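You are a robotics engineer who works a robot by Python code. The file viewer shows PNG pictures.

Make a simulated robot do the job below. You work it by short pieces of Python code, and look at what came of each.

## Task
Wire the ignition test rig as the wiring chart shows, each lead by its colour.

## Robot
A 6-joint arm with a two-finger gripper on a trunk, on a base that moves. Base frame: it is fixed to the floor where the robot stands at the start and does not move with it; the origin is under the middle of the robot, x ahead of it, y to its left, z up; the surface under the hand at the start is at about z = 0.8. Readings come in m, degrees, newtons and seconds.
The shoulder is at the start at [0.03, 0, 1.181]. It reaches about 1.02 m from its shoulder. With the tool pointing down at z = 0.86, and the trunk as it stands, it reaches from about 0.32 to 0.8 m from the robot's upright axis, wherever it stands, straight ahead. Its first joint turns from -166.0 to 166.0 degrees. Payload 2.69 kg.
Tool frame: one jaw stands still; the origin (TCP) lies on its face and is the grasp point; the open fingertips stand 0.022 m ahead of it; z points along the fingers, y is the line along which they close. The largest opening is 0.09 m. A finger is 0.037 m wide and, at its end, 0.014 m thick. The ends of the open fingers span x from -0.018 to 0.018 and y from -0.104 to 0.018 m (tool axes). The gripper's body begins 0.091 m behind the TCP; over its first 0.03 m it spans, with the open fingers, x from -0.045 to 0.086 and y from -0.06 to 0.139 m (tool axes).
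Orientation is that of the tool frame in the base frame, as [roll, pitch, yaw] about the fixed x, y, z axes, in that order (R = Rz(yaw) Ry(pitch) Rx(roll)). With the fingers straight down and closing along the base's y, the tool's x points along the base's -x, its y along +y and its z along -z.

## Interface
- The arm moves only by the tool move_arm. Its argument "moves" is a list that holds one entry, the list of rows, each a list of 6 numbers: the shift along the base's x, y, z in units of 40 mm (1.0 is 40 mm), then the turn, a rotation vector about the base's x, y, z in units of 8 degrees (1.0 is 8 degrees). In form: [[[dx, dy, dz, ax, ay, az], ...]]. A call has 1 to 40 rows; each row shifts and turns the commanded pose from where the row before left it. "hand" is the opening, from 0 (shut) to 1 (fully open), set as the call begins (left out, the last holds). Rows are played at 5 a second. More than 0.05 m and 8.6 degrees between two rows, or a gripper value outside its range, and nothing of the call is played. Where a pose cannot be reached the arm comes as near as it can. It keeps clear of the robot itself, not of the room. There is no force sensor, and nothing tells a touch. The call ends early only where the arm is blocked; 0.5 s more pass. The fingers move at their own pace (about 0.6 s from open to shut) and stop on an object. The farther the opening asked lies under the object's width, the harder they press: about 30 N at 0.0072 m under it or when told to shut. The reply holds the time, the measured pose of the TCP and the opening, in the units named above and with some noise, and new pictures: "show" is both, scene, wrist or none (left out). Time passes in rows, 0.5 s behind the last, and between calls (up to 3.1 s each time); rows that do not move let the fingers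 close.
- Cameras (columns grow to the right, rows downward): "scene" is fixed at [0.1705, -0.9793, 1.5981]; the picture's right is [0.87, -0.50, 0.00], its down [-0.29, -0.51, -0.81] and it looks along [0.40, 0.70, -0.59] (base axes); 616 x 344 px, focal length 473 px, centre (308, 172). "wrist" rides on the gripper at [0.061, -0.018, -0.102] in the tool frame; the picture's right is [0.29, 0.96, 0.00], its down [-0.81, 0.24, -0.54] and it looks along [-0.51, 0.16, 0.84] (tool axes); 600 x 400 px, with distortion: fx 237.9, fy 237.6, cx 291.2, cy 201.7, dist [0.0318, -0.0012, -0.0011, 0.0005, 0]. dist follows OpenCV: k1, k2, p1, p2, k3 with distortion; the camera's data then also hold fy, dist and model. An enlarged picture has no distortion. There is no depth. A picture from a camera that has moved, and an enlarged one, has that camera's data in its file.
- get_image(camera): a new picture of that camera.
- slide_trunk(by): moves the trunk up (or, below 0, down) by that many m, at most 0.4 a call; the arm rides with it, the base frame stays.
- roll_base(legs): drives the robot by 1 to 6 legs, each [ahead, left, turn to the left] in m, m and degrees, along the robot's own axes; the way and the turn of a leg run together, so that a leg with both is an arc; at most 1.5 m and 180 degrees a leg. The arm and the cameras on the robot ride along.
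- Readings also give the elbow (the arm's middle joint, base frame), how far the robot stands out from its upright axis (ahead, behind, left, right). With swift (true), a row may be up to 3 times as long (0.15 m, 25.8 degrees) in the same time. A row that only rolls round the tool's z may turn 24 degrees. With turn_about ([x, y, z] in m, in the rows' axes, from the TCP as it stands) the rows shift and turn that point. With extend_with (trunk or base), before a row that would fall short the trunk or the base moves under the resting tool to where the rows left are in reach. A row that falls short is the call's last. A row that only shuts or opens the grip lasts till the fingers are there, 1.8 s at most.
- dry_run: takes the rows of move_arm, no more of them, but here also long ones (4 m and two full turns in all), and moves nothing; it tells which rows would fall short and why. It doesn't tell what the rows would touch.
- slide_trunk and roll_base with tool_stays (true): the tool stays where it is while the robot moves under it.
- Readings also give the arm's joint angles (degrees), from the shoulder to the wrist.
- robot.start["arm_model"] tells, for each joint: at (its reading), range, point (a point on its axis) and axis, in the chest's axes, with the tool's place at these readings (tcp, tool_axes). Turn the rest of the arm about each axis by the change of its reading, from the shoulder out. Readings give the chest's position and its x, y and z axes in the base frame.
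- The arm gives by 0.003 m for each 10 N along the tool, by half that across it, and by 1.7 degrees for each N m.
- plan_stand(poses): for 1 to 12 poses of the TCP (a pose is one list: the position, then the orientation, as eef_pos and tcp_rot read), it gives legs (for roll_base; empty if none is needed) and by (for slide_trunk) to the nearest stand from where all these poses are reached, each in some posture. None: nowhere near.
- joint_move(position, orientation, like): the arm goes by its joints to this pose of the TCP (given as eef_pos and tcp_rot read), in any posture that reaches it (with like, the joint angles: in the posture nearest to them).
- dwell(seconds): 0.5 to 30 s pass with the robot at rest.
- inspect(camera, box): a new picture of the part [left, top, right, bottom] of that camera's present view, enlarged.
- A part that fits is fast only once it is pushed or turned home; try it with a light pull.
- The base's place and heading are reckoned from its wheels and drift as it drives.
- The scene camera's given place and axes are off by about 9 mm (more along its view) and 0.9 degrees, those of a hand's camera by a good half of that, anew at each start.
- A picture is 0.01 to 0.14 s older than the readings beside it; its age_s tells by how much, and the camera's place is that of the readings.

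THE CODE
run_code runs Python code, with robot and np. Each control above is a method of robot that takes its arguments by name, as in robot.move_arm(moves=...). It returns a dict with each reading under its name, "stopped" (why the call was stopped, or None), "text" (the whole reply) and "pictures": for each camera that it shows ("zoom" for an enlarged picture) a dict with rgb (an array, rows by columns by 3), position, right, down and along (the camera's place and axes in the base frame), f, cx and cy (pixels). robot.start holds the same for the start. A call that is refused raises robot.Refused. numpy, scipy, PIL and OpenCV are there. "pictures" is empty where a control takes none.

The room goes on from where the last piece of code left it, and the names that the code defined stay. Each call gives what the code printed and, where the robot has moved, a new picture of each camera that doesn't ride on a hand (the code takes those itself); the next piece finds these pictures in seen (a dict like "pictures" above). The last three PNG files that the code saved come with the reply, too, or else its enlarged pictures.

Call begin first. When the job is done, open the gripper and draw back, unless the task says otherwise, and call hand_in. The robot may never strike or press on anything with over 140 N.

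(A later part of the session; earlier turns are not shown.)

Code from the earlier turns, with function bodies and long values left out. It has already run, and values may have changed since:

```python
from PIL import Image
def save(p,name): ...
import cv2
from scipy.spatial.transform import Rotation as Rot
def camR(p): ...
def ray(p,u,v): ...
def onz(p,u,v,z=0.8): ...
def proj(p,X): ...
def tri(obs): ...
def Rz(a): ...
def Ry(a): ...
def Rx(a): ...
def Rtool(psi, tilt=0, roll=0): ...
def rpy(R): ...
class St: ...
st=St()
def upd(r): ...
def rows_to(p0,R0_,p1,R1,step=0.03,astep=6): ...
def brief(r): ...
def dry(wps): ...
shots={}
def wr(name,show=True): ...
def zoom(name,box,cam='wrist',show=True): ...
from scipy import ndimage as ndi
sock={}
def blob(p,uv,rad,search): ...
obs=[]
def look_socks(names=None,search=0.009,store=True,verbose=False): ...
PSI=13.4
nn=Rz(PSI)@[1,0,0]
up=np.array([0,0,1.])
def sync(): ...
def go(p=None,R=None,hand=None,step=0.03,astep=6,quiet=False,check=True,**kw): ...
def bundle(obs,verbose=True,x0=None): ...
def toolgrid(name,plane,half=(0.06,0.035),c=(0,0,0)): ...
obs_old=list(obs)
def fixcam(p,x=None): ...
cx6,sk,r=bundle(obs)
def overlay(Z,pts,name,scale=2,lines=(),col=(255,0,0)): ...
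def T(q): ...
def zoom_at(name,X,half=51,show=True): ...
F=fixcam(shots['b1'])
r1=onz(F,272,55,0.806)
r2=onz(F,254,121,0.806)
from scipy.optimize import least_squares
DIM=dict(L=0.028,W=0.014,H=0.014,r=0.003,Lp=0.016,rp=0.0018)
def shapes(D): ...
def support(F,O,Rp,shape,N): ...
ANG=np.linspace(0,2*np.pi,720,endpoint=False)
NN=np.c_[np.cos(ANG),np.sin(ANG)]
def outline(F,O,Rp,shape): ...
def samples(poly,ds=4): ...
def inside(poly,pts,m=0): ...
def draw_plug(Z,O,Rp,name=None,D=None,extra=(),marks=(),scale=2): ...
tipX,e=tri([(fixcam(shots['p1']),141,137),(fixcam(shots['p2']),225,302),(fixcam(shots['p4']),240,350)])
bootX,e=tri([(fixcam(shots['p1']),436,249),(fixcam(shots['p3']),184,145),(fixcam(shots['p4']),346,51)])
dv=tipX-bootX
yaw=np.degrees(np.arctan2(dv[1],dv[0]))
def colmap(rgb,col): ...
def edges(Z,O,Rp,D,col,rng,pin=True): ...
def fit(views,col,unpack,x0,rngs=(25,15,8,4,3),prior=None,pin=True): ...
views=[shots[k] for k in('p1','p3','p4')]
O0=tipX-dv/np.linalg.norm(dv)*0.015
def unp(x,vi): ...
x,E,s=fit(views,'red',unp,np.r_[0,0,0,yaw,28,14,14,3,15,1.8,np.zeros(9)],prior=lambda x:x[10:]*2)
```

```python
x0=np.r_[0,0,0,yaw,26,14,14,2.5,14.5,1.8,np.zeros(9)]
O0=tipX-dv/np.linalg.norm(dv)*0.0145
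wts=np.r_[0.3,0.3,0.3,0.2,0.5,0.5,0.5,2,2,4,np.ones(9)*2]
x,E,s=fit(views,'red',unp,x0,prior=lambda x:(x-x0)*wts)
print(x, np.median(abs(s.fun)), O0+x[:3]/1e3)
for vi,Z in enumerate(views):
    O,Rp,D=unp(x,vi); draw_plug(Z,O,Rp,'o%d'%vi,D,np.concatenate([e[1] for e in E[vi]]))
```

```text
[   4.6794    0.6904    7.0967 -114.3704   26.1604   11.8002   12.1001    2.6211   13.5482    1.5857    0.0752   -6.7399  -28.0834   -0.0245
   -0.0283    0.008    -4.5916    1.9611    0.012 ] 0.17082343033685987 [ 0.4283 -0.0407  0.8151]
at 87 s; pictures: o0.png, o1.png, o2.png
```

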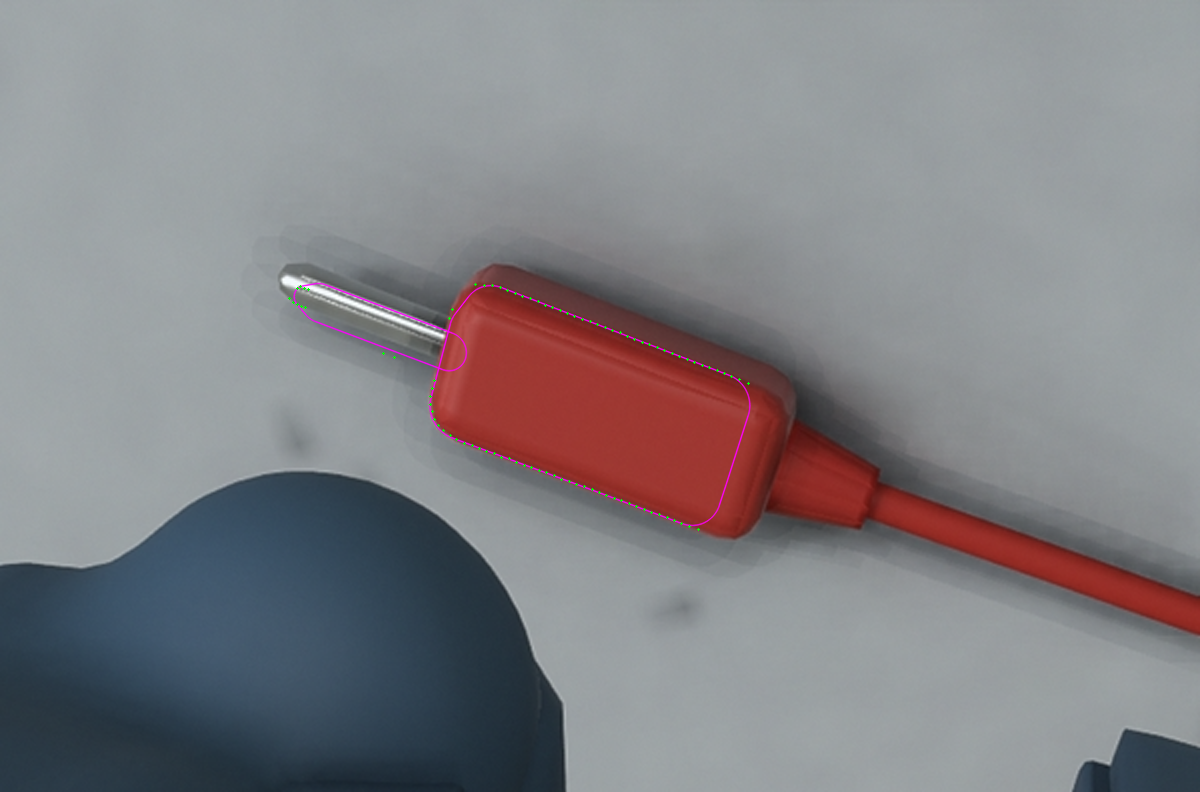

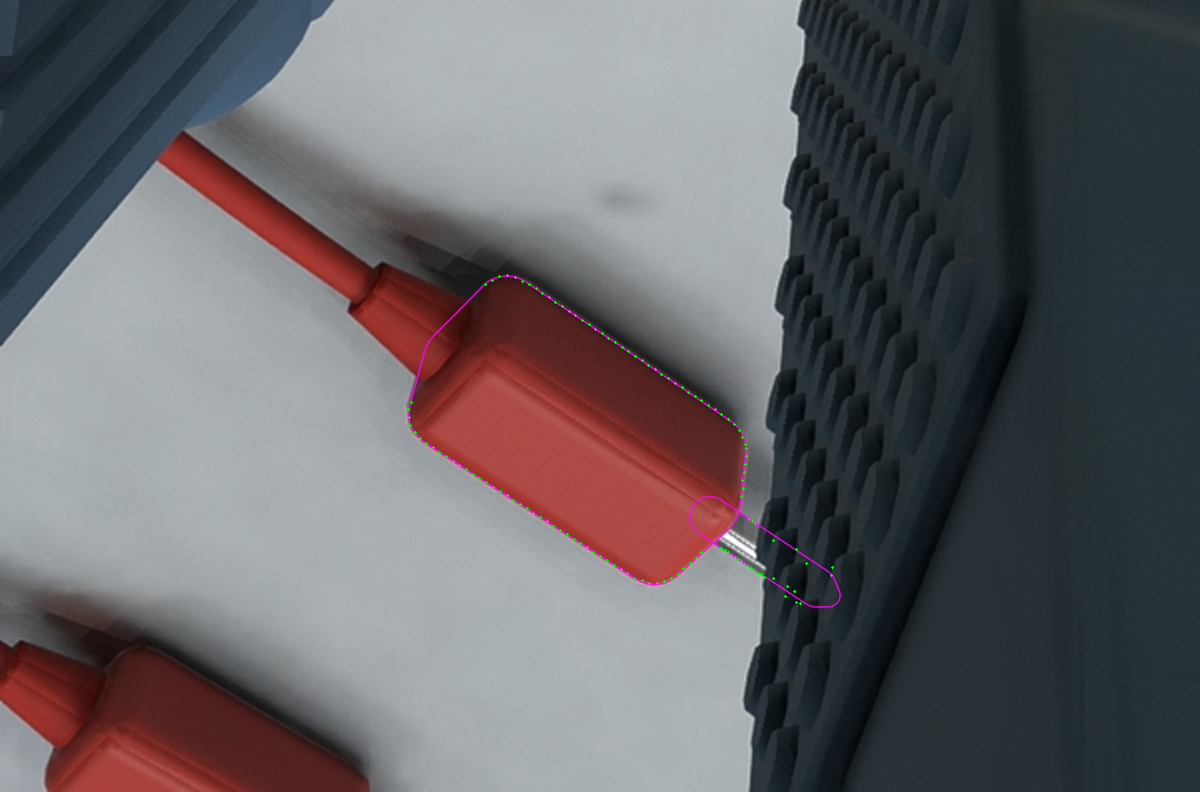

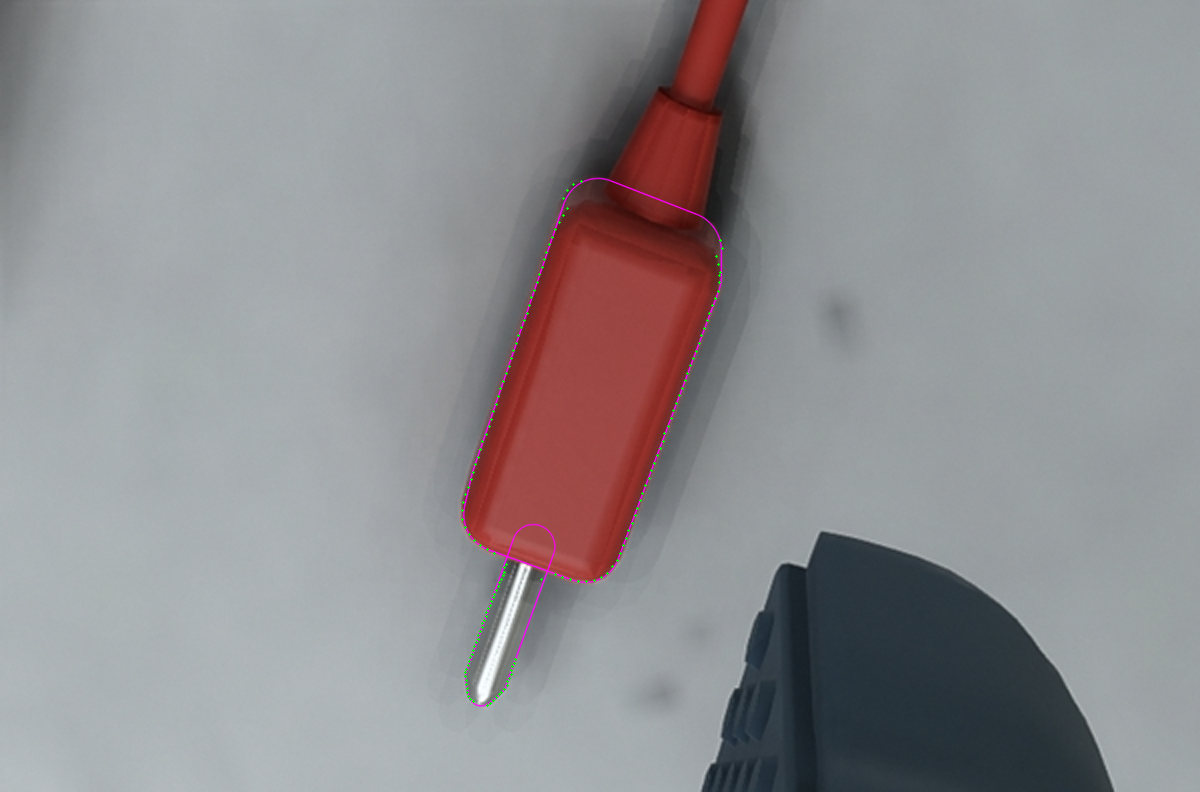

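```python
_cm=colmap
def colmap(rgb,col):
    if col=='white': return _cm(rgb,col)
    return np.clip(_cm(rgb,col),0.05,0.4)*2
def fit(views,col,unpack,x0,rngs=(25,15,8,5,4,3),prior=None,pin=True):
    x=np.array(x0,float); Fs=[fixcam(Z) for Z in views]
    for it,rng in enumerate(rngs):
        E=[]
        for vi,Z in enumerate(views):
            O,Rp,D=unpack(x,vi); E.append(edges(Z,O,Rp,D,col,rng,pin and rng<=5))
        def res(x):
            r=[np.zeros(0)]
            for vi,Z in enumerate(views):
                O,Rp,D=unpack(x,vi); sh=shapes(D)
                for k,P,N in E[vi]:
                    if len(P): r.append(((P*N).sum(1)-support(Fs[vi],O,Rp,sh[k],N)[0])*(1 if k==0 else 0.5))
            return np.concatenate(r)
        for j in range(4):
            r=res(x); pr=prior(x); c=max(rng/3,0.8); w=1/np.sqrt(1+(r/c)**2)*0.5
            J=np.array([np.r_[(res(x+h)-r)*w,prior(x+h)-pr]/1e-3 for h in np.eye(len(x))*1e-3]).T
            x=x-np.linalg.lstsq(J,np.r_[r*w,pr],rcond=None)[0]
    s=St(); s.fun=res(x); s.cov=np.linalg.inv(J.T@J)
    return x,E,s
x0=np.r_[0,0,0,yaw,28,13,13,2.5,14,1.8,np.zeros(9)]
x,E,s=fit(views,'red',unp,x0,prior=lambda x:(x-x0)*wts)
print(x, np.median(abs(s.fun)), O0+x[:3]/1e3)
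ims=[]
for vi,Z in enumerate(views):
    O,Rp,D=unp(x,vi); draw_plug(Z,O,Rp,'o%d'%vi,D,np.concatenate([e[1] for e in E[vi]]))
```

```text
[  -0.7253   -0.5309    0.5654 -114.2228   27.4009   12.5898   12.9148    2.9537   13.9183    1.6051    0.0429   -0.6568    0.362    -0.1462
    0.1253    0.0538    0.0869    0.5195   -0.4031] 0.2013393346863097 [ 0.4229 -0.042   0.8086]
at 87 s; pictures: o0.png, o1.png, o2.png
```

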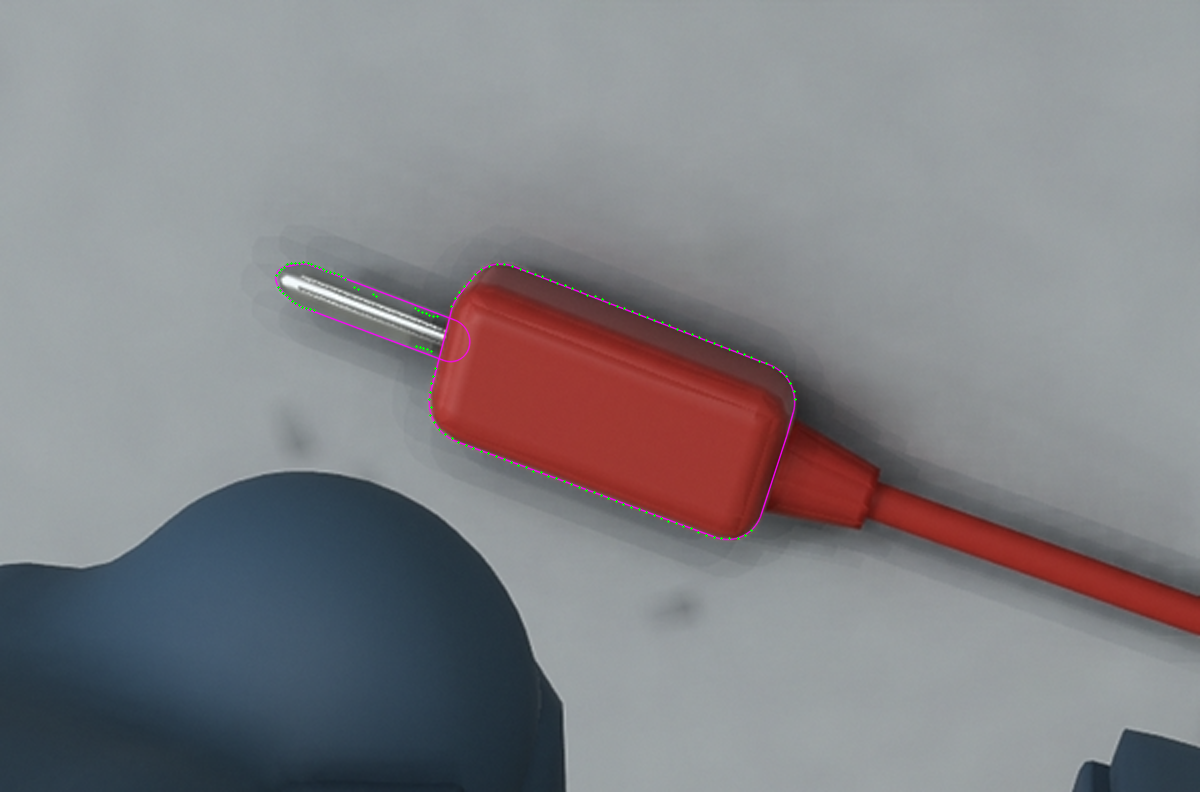

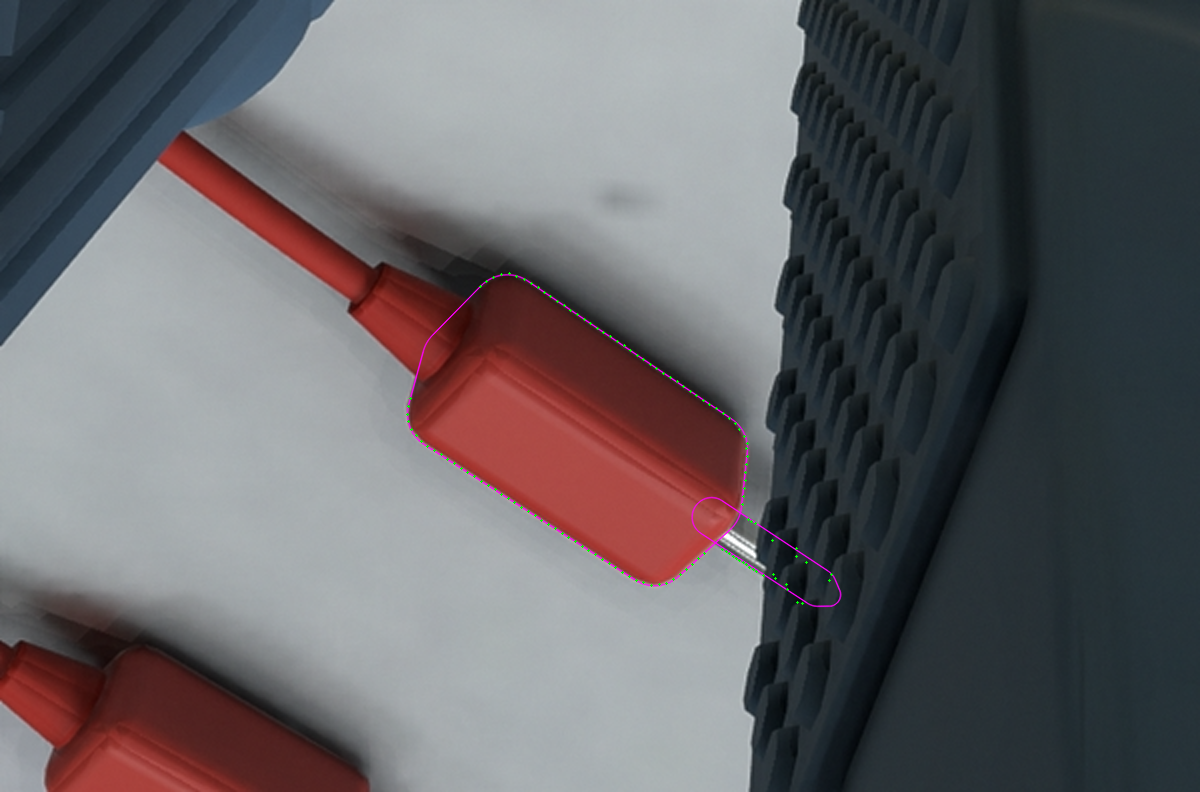

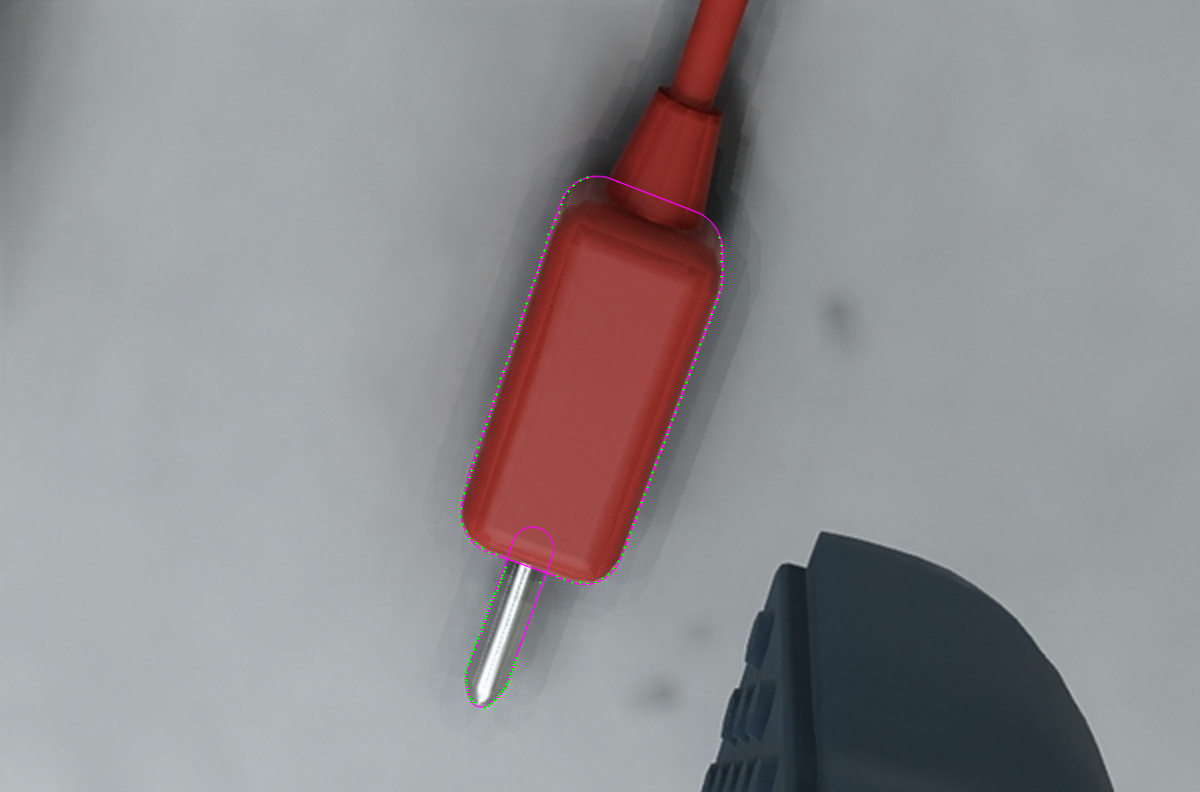

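```python
DIM=dict(L=0.0273,W=0.0127,H=0.0127,r=0.0029,Lp=0.0139,rp=0.00165)
O,Rp=O0+x[:3]/1e3,Rz(x[3]); plug=dict(O=O,yaw=x[3],col='red')
def settle(t=0.5): return upd(robot.dwell(seconds=t))
def fine(p,R=None,tol=0.00025,atol=0.25,n=5,verbose=False,step=0.01):
    p=np.array(p,float); R=st.cR.copy() if R is None else R
    for i in range(n):
        e=p-st.p; ea=Rot.from_matrix(R@st.R.T).as_rotvec(degrees=True)
        if verbose: print('   fine',(e*1000).round(1),ea.round(1))
        if np.abs(e).max()<tol and np.abs(ea).max()<atol: break
        rows=rows_to(st.p,st.R,p,R if np.abs(ea).max()>=atol else st.R,step,3)
        r=upd(robot.move_arm(moves=[rows+[[0.]*6]*2]))
        if r['stopped'] or 'short' in r['text']: sync(); raise RuntimeError(r['text'])
    st.cp=p.copy(); st.cR=R.copy()
    return ((st.p-p)*1000).round(1),Rot.from_matrix(st.R@R.T).as_rotvec(degrees=True).round(1)
XS=0.0245
def grasp_pose(O,yaw,phi=12,yt=0.0105,clr=0.0003,xs=None):
    R=Rtool(yaw,0,phi); tip=O+Rz(yaw)@np.array([-(xs or XS),yt,-0.0063+clr])
    return tip-R@np.array([0,0,0.022]),R
gp,gR=grasp_pose(O,plug['yaw'])
go(gp+[0,0,0.03],gR,hand=0.23)
print(fine(gp+[0,0,0.03],gR,verbose=True))
def fit_table(Z,O,yaw,col,zw=1.0,name=None,rngs=(25,15,8,5,4,3)):
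    unp=lambda x,vi:(O+x[:3]/1e3,Rz(yaw+x[3]),DIM)
    x,E,s=fit(Z if isinstance(Z,list) else [Z],col,unp,np.zeros(4),rngs=rngs,prior=lambda x:x*[0.2,0.2,zw,0.1])
    O2,R2,_=unp(x,0)
    if name: draw_plug(Z[0] if isinstance(Z,list) else Z,O2,R2,name,None,np.concatenate([e[1] for e in E[0]]))
    print('fit shift',x.round(2),'sd',np.sqrt(np.diag(s.cov)).round(2),'med',np.median(abs(s.fun)).round(2),'n',len(s.fun),O2)
    return O2,yaw+x[3]
Z=zoom_at('q1',O,show=False); O1,y1=fit_table(Z,O,plug['yaw'],'red',0.3,'o')
```

```text
Traceback (most recent call last):
  File "code22", line 21, in <module>
    go(gp+[0,0,0.03],gR,hand=0.23)
    ~~^^^^^^^^^^^^^^^^^^^^^^^^^^^^
  File "code10", line 8, in go
    if 'every row is in reach' not in t: raise RuntimeError('reach: '+t)
                                         ^^^^^^^^^^^^^^^^^^^^^^^^^^^^^^^
RuntimeError: reach: would fall short: row 2, 3 (row 2: the arm can't take that pose from this posture; short by 0.006 m and 1.0 degrees; another posture of the arm reaches the last pose; with extend_with the robot looks for a place from which the rows are in reach)
at 87 s; pictures: scene
```

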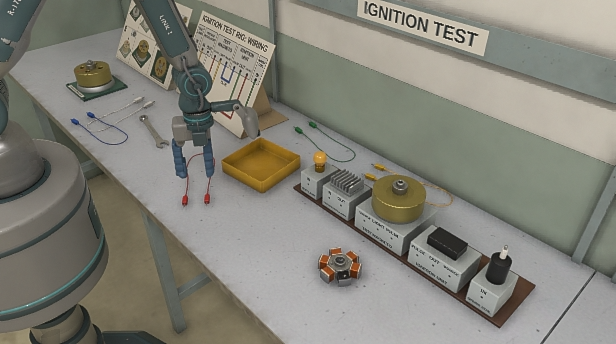

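```python
AM=robot.start['arm_model']; JI=[0,1,3,4,5,6]
def fk_local(q):
    Rr=np.eye(3); t=np.zeros(3); pts=[]
    for i in JI:
        a=np.array(AM['axis'][i]); a=a/np.linalg.norm(a); p=np.array(AM['point'][i]); pts.append(Rr@p+t)
        Q=Rot.from_rotvec(a*np.radians(q[i]-AM['at'][i])).as_matrix()
        t=Rr@(p-Q@p)+t; Rr=Rr@Q
    return Rr@np.array(AM['tcp'])+t, Rr@np.array(AM['tool_axes']).T, pts
def chest(): return np.array(st.r['chest position']),np.array(st.r['chest axes']).T
def ik(p,R,q0=None,ch=None):
    c,C=ch or chest(); q=np.array(st.r['joint angles'] if q0 is None else q0,float)
    pl,Rl=C.T@(np.array(p)-c),C.T@R
    def res(y):
        q[JI]=y; a,B,_=fk_local(q); return np.r_[(a-pl),0.3*Rot.from_matrix(B@Rl.T).as_rotvec()]
    s=least_squares(res,q[JI].copy()); q[JI]=s.x
    return q.round(0),round(np.linalg.norm(s.fun)*1000,1)
c,C=chest(); a,B,_=fk_local(st.r['joint angles']); print(c+C@a,st.p,rpy(C@B))
for dz in(0,-0.1,-0.2):
    print(dz,ik(gp,gR,ch=(c+[0,0,dz],C)), ik(sock['Msrc']-0.04*nn+0.016*up,Rtool(PSI,0,0),q0=[30,40,0,90,0,50,-40],ch=(c+[0,0,dz],C)))
r=upd(robot.slide_trunk(by=-0.15,tool_stays=True)); sync(); print(r['text'])
```

```text
[ 0.4341 -0.029   0.908 ] [ 0.4372 -0.0299  0.9064] [-179.974    -0.1554   70.0287]
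0 (array([  0.,  47.,   0., 133.,  25., -12.,  89.]), np.float64(0.0)) (array([ 29.,  69.,   0.,  57.,   0.,  54., -42.]), np.float64(0.0))
-0.1 (array([  0.,  30.,   0., 136., -62.,   5., 175.]), np.float64(0.0)) (array([ 29.,  60.,   0.,  58.,   0.,  61., -42.]), np.float64(0.0))
-0.2 (array([  0.,  15.,   0., 135., -15.,  19., 127.]), np.float64(0.0)) (array([ 29.,  54.,   0.,  54.,   0.,  71., -42.]), np.float64(0.0))
t: 89.5
eef_pos: [0.4372, -0.0302, 0.907]
tcp_rot: [-179.8, -0.1, 69.9]
grip_width: 0.0449
joint angles: [4.3, 15.0, 0.0, 126.5, 0.3, 38.5, 105.5]
elbow: [0.1726, -0.0119, 1.4137]
trunk travel left (down, up): [-0.1, 0.44]
robot x, y, heading: [0.0011, 0.0031, -0.2]
stands out: [0.591, 0.27, 0.27, 0.27]
chest position: [0.0026, -0.0, 1.0322]
chest axes: [[1.0, 0.0, -0.0023], [0.0, 1.0, 0.0001], [0.0023, -0.0001, 1.0]]
at 89 s; pictures: scene
```

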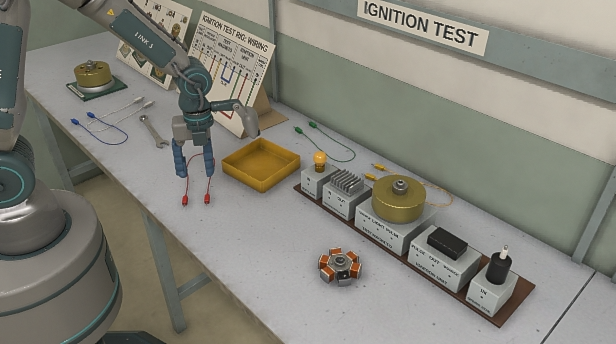

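```python
r=upd(robot.slide_trunk(by=-0.07,tool_stays=True)); sync()
print(ik(gp,gR))
go(gp+[0,0,0.03],gR,hand=0.23)
print(fine(gp+[0,0,0.03],gR,verbose=True))
def fit_table(Z,O,yaw,col,zw=1.0,name=None,rngs=(25,15,8,5,4,3)):
    unp=lambda x,vi:(O+x[:3]/1e3,Rz(yaw+x[3]),DIM)
    x,E,s=fit(Z if isinstance(Z,list) else [Z],col,unp,np.zeros(4),rngs=rngs,prior=lambda x:x*[0.2,0.2,zw,0.1])
    O2,R2,_=unp(x,0)
    if name: draw_plug(Z[0] if isinstance(Z,list) else Z,O2,R2,name,None,np.concatenate([e[1] for e in E[0]]))
    print('fit shift',x.round(2),'sd',np.sqrt(np.diag(s.cov)).round(2),'med',np.median(abs(s.fun)).round(2),'n',len(s.fun),O2)
    return O2,yaw+x[3]
Z=zoom_at('q1',O,show=False); O1,y1=fit_table(Z,O,plug['yaw'],'red',0.3,'o')
```

```text
(array([  1.,  13.,   0., 134., -13.,  22., 125.]), np.float64(0.0))
t 92.6 p [0.4392, -0.0213, 0.8545] rot [167.9, 0.2, 66.0] w 0.0208 j [0.0, 8.6, 0.0, 133.4, -11.0, 27.3, 123.3] stop None
   err mm [0.9 0.8 0.4] deg [-0.2 -0.   0.2]
   fine [-0.9 -0.8 -0.4] [ 0.2  0.  -0.2]
   fine [ 0.1 -0.3  1.3] [ 0.2 -0.1 -0.2]
   fine [-0.4 -0.1 -0.7] [ 0.2 -0.1 -0.2]
   fine [-0.4 -0.1 -0.6] [ 0.2 -0.1 -0.2]
   fine [ 2.2 -0.1  0.3] [ 0.2 -0.1 -0.2]
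(array([-0.5, -0.4, -1. ]), array([-0.2,  0.1,  0.2]))
fit shift [-1.64  0.08 -0.39  0.37] sd [0.06 0.53 0.84 0.18] med 0.44 n 152 [ 0.4212 -0.0419  0.8082]
at 96 s; pictures: scene, o.png
```

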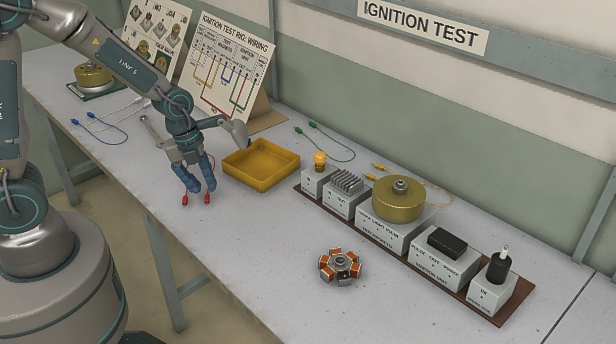

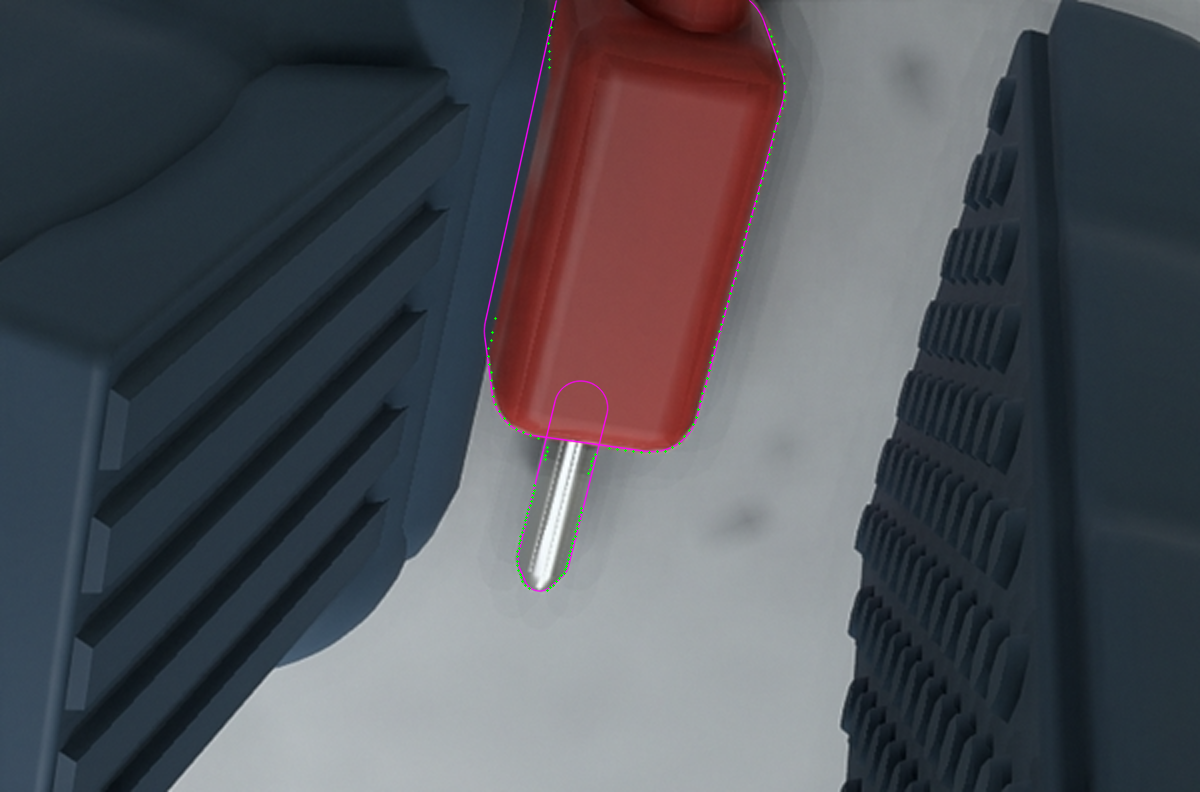

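```python
def rel(dp,wait=2,n=1):
    return upd(robot.move_arm(moves=[[list(map(float,np.r_[np.array(dp)/n/0.04,0,0,0]))]*n+[[0.]*6]*wait]))
import io,contextlib
def quiet(f,*a,**k):
    with contextlib.redirect_stdout(io.StringIO()): return f(*a,**k)
p0=st.p.copy(); cum=np.zeros(3); box=None
uv=proj(fixcam(wr('tmp',False)),O1); box=[uv[0]-51,uv[1]-40,uv[0]+51,uv[1]+28]
for ax in (0,2):
  for sgn in [1]*6+[-1]*6:
    dp=np.zeros(3); dp[ax]=0.0005*sgn; cum+=dp; rel(dp)
    Z=zoom('tmpz',box,show=False); O2,_=quiet(fit_table,Z,O1,y1,'red',30,None,(12,6,4))
    print((cum*1e3).round(1),((st.p-p0)*1e3).round(1),'apparent plug shift',((O2-O1)*1e3).round(2)[:2],st.r['joint angles'],st.r['chest position'][2])
sync()
```

```text
[0.5 0.  0. ] [1.9 0.1 0.1] apparent plug shift [0.61 1.18] [0.3, 8.8, 0.0, 133.3, -10.9, 27.2, 122.8] 0.9637
[1. 0. 0.] [2.3 0.5 0.5] apparent plug shift [0.39 1.49] [0.2, 8.8, 0.0, 133.2, -10.9, 27.3, 122.9] 0.9637
[1.5 0.  0. ] [ 2.6 -0.7 -0.7] apparent plug shift [0.23 0.91] [0.2, 8.9, 0.0, 133.1, -10.9, 27.4, 122.9] 0.9637
[2. 0. 0.] [ 2.6 -0.7 -0.6] apparent plug shift [0.37 0.9 ] [0.2, 8.9, 0.0, 133.1, -10.9, 27.3, 122.9] 0.9637
[2.5 0.  0. ] [ 3.   1.5 -0.6] apparent plug shift [0.9  0.47] [0.2, 9.0, 0.0, 132.9, -10.9, 27.4, 122.9] 0.9637
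[3. 0. 0.] [ 4.  -0.2  2.2] apparent plug shift [0.23 0.73] [0.3, 9.0, 0.0, 132.8, -10.8, 27.6, 122.8] 0.9637
[2.5 0.  0. ] [ 4.  -0.3  2.2] apparent plug shift [0.23 0.71] [0.3, 9.0, 0.0, 132.8, -10.8, 27.5, 122.8] 0.9637
[2. 0. 0.] [3.1 0.9 0.7] apparent plug shift [0.18 0.22] [0.2, 8.9, 0.0, 133.0, -10.8, 27.5, 122.9] 0.9637
[1.5 0.  0. ] [3.  0.9 0.6] apparent plug shift [0.15 0.23] [0.2, 8.9, 0.0, 133.0, -10.8, 27.5, 122.9] 0.9637
[1. 0. 0.] [2.6 0.9 0.5] apparent plug shift [0.13 0.49] [0.2, 8.8, 0.0, 133.1, -10.9, 27.4, 122.9] 0.9637
[0.5 0.  0. ] [ 2.  -0.7  0.5] apparent plug shift [0.45 0.47] [0.3, 8.8, 0.0, 133.2, -10.8, 27.3, 122.8] 0.9637
[0. 0. 0.] [1.5 0.7 0.8] apparent plug shift [0.68 0.56] [0.2, 8.8, 0.0, 133.3, -10.9, 27.3, 123.0] 0.9637
[0.  0.  0.5] [1.4 0.7 0.9] apparent plug shift [-0.01  0.28] [0.2, 8.7, 0.0, 133.3, -10.9, 27.3, 123.0] 0.9637
[0. 0. 1.] [0.2 0.  1.4] apparent plug shift [ 0.59 -0.13] [0.3, 8.6, 0.0, 133.3, -10.8, 27.4, 122.8] 0.9637
[0.  0.  1.5] [1.7 1.  2.1] apparent plug shift [-1.32  0.57] [0.2, 8.5, 0.0, 133.3, -10.8, 27.6, 122.9] 0.9637
[0. 0. 2.] [1.7 1.  2. ] apparent plug shift [-0.66  0.35] [0.2, 8.5, 0.0, 133.3, -10.8, 27.6, 122.9] 0.9637
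[0.  0.  2.5] [1.9 0.  3.4] apparent plug shift [-0.85  0.48] [0.3, 8.4, 0.0, 133.2, -10.7, 27.7, 122.7] 0.9637
[0. 0. 3.] [1.8 0.  3.3] apparent plug shift [-0.79  0.29] [0.3, 8.4, 0.0, 133.2, -10.7, 27.7, 122.7] 0.9637
[0.  0.  2.5] [1.8 0.  3.3] apparent plug shift [-0.78  0.31] [0.3, 8.4, 0.0, 133.2, -10.7, 27.7, 122.7] 0.9637
[0. 0. 2.] [1.8 0.  3.3] apparent plug shift [-0.79  0.29] [0.3, 8.4, 0.0, 133.2, -10.7, 27.7, 122.7] 0.9637
[0.  0.  1.5] [1.4 1.1 1.1] apparent plug shift [-1.33  1.28] [0.2, 8.6, 0.0, 133.3, -10.8, 27.5, 122.9] 0.9637
[0. 0. 1.] [1.9 0.4 1.5] apparent plug shift [ 0.82 -0.39] [0.3, 8.6, 0.0, 133.2, -10.8, 27.5, 122.7] 0.9637
[0.  0.  0.5] [1.9 0.9 1.4] apparent plug shift [ 0.86 -0.42] [0.3, 8.6, 0.0, 133.2, -10.8, 27.5, 122.8] 0.9637
[0. 0. 0.] [3.  0.6 0.1] apparent plug shift [0.46 0.08] [0.2, 8.8, 0.0, 133.3, -10.9, 27.3, 123.0] 0.9637
at 113 s; pictures: scene, 339_zoom.png, 341_zoom.png, 343_zoom.png
```

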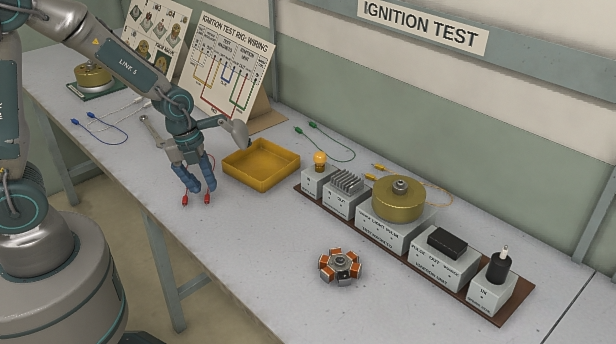

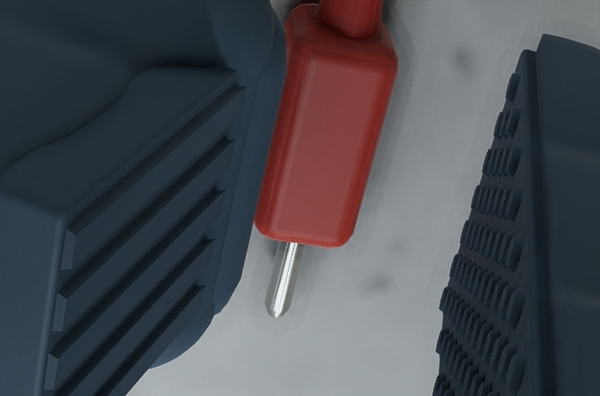

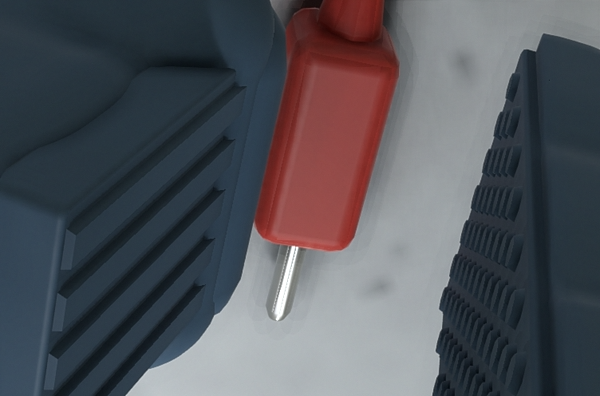

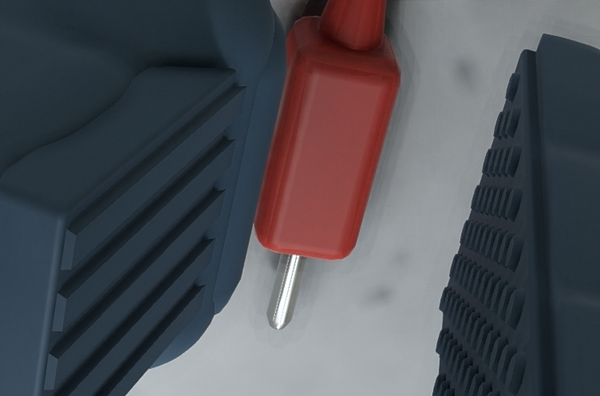

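```python
Z0=zoom('tmpz',box,show=False); O1,y1=quiet(fit_table,Z0,O1,y1,'red',30,None,(12,6,4)); Ok=O1.copy()
p0=st.p.copy(); cum=np.zeros(3); c,C=chest(); f0=C@fk_local(st.r['joint angles'])[0]
for ax in (0,1):
  for sgn in [1]*5+[-1]*5:
    dp=np.zeros(3); dp[ax]=0.0005*sgn; cum+=dp; rel(dp)
    Z=zoom('tmpz',box,show=False); Zf=dict(Z0); Zf['rgb']=Z['rgb']; Ok,_=quiet(fit_table,Zf,Ok,y1,'red',30,None,(12,6,4))
    print('cmd',(cum*1e3).round(1),'read',((st.p-p0)*1e3).round(1),'cam',((Z['position']-Z0['position'])*1e3).round(1),'fk',((C@fk_local(st.r['joint angles'])[0]-f0)*1e3).round(1),'true',((O1-Ok)*1e3).round(2)[:2],st.r['tcp_rot'])
sync()
```

```text
cmd [0.5 0.  0. ] read [ 0.  -0.1  0.1] cam [0.  0.  0.1] fk [0. 0. 0.] true [-0.12 -0.11] [168.0, 0.2, 66.0]
cmd [1. 0. 0.] read [-0.1 -0.5  0.9] cam [ 1.5  0.  -0.7] fk [ 0.7 -0.  -0.2] true [0.51 0.06] [168.0, 0.2, 66.0]
cmd [1.5 0.  0. ] read [ 0.  -0.5  1. ] cam [ 1.4  0.  -0.7] fk [ 0.7 -0.  -0.2] true [ 0.79 -0.08] [168.0, 0.2, 66.0]
cmd [2. 0. 0.] read [ 0.7 -0.7 -1.3] cam [1.9 0.1 0.3] fk [ 2.3 -0.   0.2] true [1.63 0.02] [168.0, 0.2, 66.0]
cmd [2.5 0.  0. ] read [ 0.7 -0.7 -1.3] cam [1.9 0.1 0.3] fk [ 2.3 -0.   0.2] true [ 1.64 -0.03] [168.0, 0.2, 66.0]
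cmd [2. 0. 0.] read [ 0.7 -0.7 -1.3] cam [1.9 0.1 0.3] fk [ 2.3 -0.   0.2] true [ 1.63 -0.03] [168.0, 0.2, 66.0]
cmd [1.5 0.  0. ] read [ 0.2 -1.1 -1.4] cam [ 1.4 -0.3  0.2] fk [ 1.5 -0.7  0.4] true [ 1.16 -0.36] [168.0, 0.2, 66.0]
cmd [1. 0. 0.] read [ 0.2 -1.1 -1.4] cam [ 1.4 -0.3  0.2] fk [ 1.5 -0.7  0.4] true [ 1.14 -0.35] [168.0, 0.2, 66.0]
cmd [0.5 0.  0. ] read [-0.9 -0.3 -0.2] cam [-1.2  0.2  0.4] fk [0.4 0.1 0.1] true [-0.19 -0.18] [168.0, 0.2, 66.0]
cmd [0. 0. 0.] read [-1.8 -0.6  0.1] cam [0.1 0.4 0.9] fk [-0.2 -0.1  0.6] true [-0.64 -0.1 ] [168.0, 0.2, 66.0]
cmd [0.  0.5 0. ] read [-1.8 -0.6  0.1] cam [0.2 0.4 0.8] fk [-0.2 -0.1  0.6] true [-0.5  -0.11] [168.0, 0.2, 66.0]
cmd [0. 1. 0.] read [-1.8 -0.1 -0.1] cam [0.2 0.9 0.7] fk [0.2 0.7 0.7] true [-0.64  0.57] [168.0, 0.2, 66.0]
cmd [0.  1.5 0. ] read [-1.3  0.4  1.4] cam [0.5 2.4 0.9] fk [0.3 1.2 0.7] true [-0.45  1.11] [168.0, 0.2, 66.1]
cmd [0. 2. 0.] read [-1.3  0.9  1.2] cam [0.5 2.9 0.8] fk [0.3 1.9 0.7] true [-0.41  1.58] [168.0, 0.2, 66.1]
cmd [0.  2.5 0. ] read [-1.5  2.   0.5] cam [0.7 3.1 0.3] fk [0.4 1.8 0.8] true [-0.34  1.89] [168.0, 0.2, 66.0]
cmd [0. 2. 0.] read [-1.5  1.9  0.4] cam [0.7 3.  0.3] fk [0.2 1.8 0. ] true [-0.36  2.1 ] [168.0, 0.2, 66.0]
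cmd [0.  1.5 0. ] read [-1.4  2.4 -0.6] cam [ 0.4  1.  -0.3] fk [0.1 1.2 0. ] true [-0.33  1.44] [168.0, 0.2, 66.0]
cmd [0. 1. 0.] read [-1.5  2.4 -0.6] cam [ 0.4  1.  -0.2] fk [0.1 1.2 0. ] true [-0.3   1.41] [168.0, 0.2, 66.0]
cmd [0.  0.5 0. ] read [-0.7  2.  -0.1] cam [-0.1  0.6 -0.3] fk [-0.4  0.6 -0.4] true [-0.55  0.98] [168.0, 0.2, 66.0]
cmd [0. 0. 0.] read [-0.9  0.1  0. ] cam [ 0.3 -0.7 -1.1] fk [0.4 0.1 0.1] true [-0.08  0.05] [168.0, 0.2, 66.0]
at 127 s; pictures: scene, 381_zoom.png, 383_zoom.png, 385_zoom.png
```

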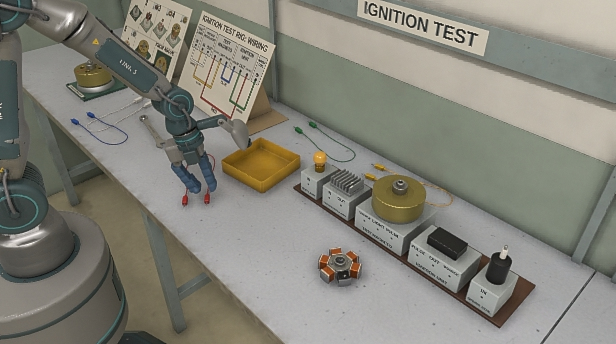

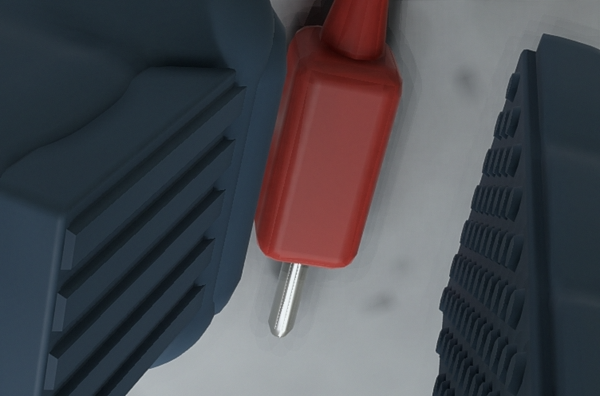

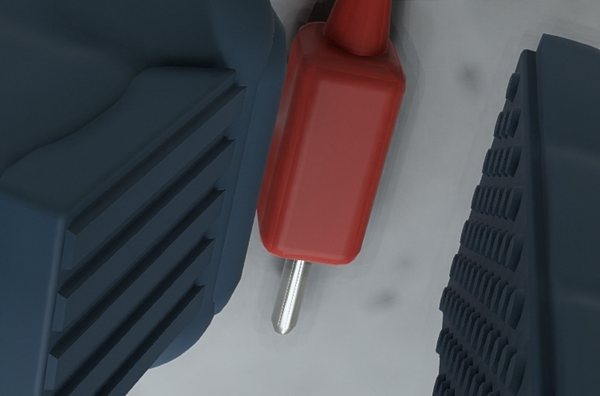

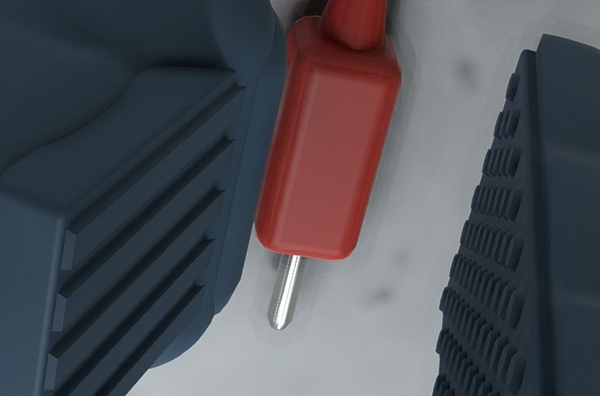

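```python
allp=[o['p'] for o in obs+obs_old]
CT=np.mean([p['tR'].T@(p['position']-p['tp']) for p in allp],0); CR=Rot.from_matrix([p['tR'].T@camR(p) for p in allp]).mean().as_matrix()
print(CT,CR.T, np.std([Rot.from_matrix(CR.T@p['tR'].T@camR(p)).as_rotvec(degrees=True) for p in allp],0))
CX=cx6+np.r_[0.0013,-0.0007,0,0,0,0]
def tocmd(Z):
    Z['rpos']=Z['position'].copy(); Rt=camR(Z)@CR.T; Z['tR']=Rt; Z['cp']=st.cp.copy(); Z['position']=st.cp+Rt@CT; return Z
def shot(name,X,half=51,show=False,dv=0):
    Zc=dict(position=st.cp+st.R@CT,f=237.9,fy=237.6,cx=291.2,cy=201.7,dist=[0.0318,-0.0012,-0.0011,0.0005,0]); Zc['right'],Zc['down'],Zc['along']=(st.R@CR).T
    uv=proj(fixcam(Zc),X); hw,hh=half,int(round(half*2/3))
    x0=int(np.clip(uv[0]-hw,0,600-2*hw)); y0=int(np.clip(uv[1]+dv-hh,0,400-2*hh))
    return tocmd(zoom(name,[x0,y0,x0+2*hw,y0+2*hh],show=show))
def mv(p=None,R=None,step=0.01,wait=2,hand=None,astep=3):
    p=st.cp if p is None else np.array(p,float); R=st.cR if R is None else R
    rows=rows_to(st.cp,st.cR,p,R,step,astep)+[[0.]*6]*wait
    while rows:
        a=dict(moves=[rows[:40]]); rows=rows[40:]
        if hand is not None: a['hand']=hand
        r=upd(robot.move_arm(**a))
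        if r['stopped'] or 'short' in r['text']: sync(); raise RuntimeError(r['text'])
    st.cp=p.copy(); st.cR=R.copy(); return ((st.p-p)*1e3).round(1)
O=O1; yw=y1; V=[]
for h in(0.045,0.03,0.017):
    gp,gR=grasp_pose(O,yw); print(mv(gp+[0,0,h],gR)); V.append(shot('tmpz',O+Rz(yw)@[-0.007,0,0],57))
    O,yw=fit_table(V[::-1],O,yw,'red',0.3,'o')
Z=V[-1]; c=[st.cp+Z['tR']@[x,0,0.022] for x in(-0.0177,0.0177)]
overlay(Z,c,'o2',lines=[c])
```

```text
[ 0.0611 -0.018  -0.1028] [[ 0.2878  0.9577 -0.    ]
 [-0.8088  0.2431 -0.5354]
 [-0.5128  0.1541  0.8446]] [0.0595 0.0953 0.0597]
[-2.2 -0.4  0.7]
fit shift [ 3.02 -0.05 -0.9  -0.89] sd [0.05 0.38 0.66 0.17] med 0.33 n 159 [ 0.4247 -0.0418  0.8073]
[-1.8 -0.2  0.7]
fit shift [ 0.03 -0.28 -0.46  0.55] sd [0.04 0.3  0.53 0.14] med 0.57 n 330 [ 0.4247 -0.0421  0.8068]
[-0.7 -1.1  0.9]
fit shift [-0.12 -0.83 -1.42 -0.54] sd [0.04 0.28 0.45 0.12] med 0.44 n 336 [ 0.4246 -0.043   0.8054]
at 130 s; pictures: scene, o.png, o2.png
```

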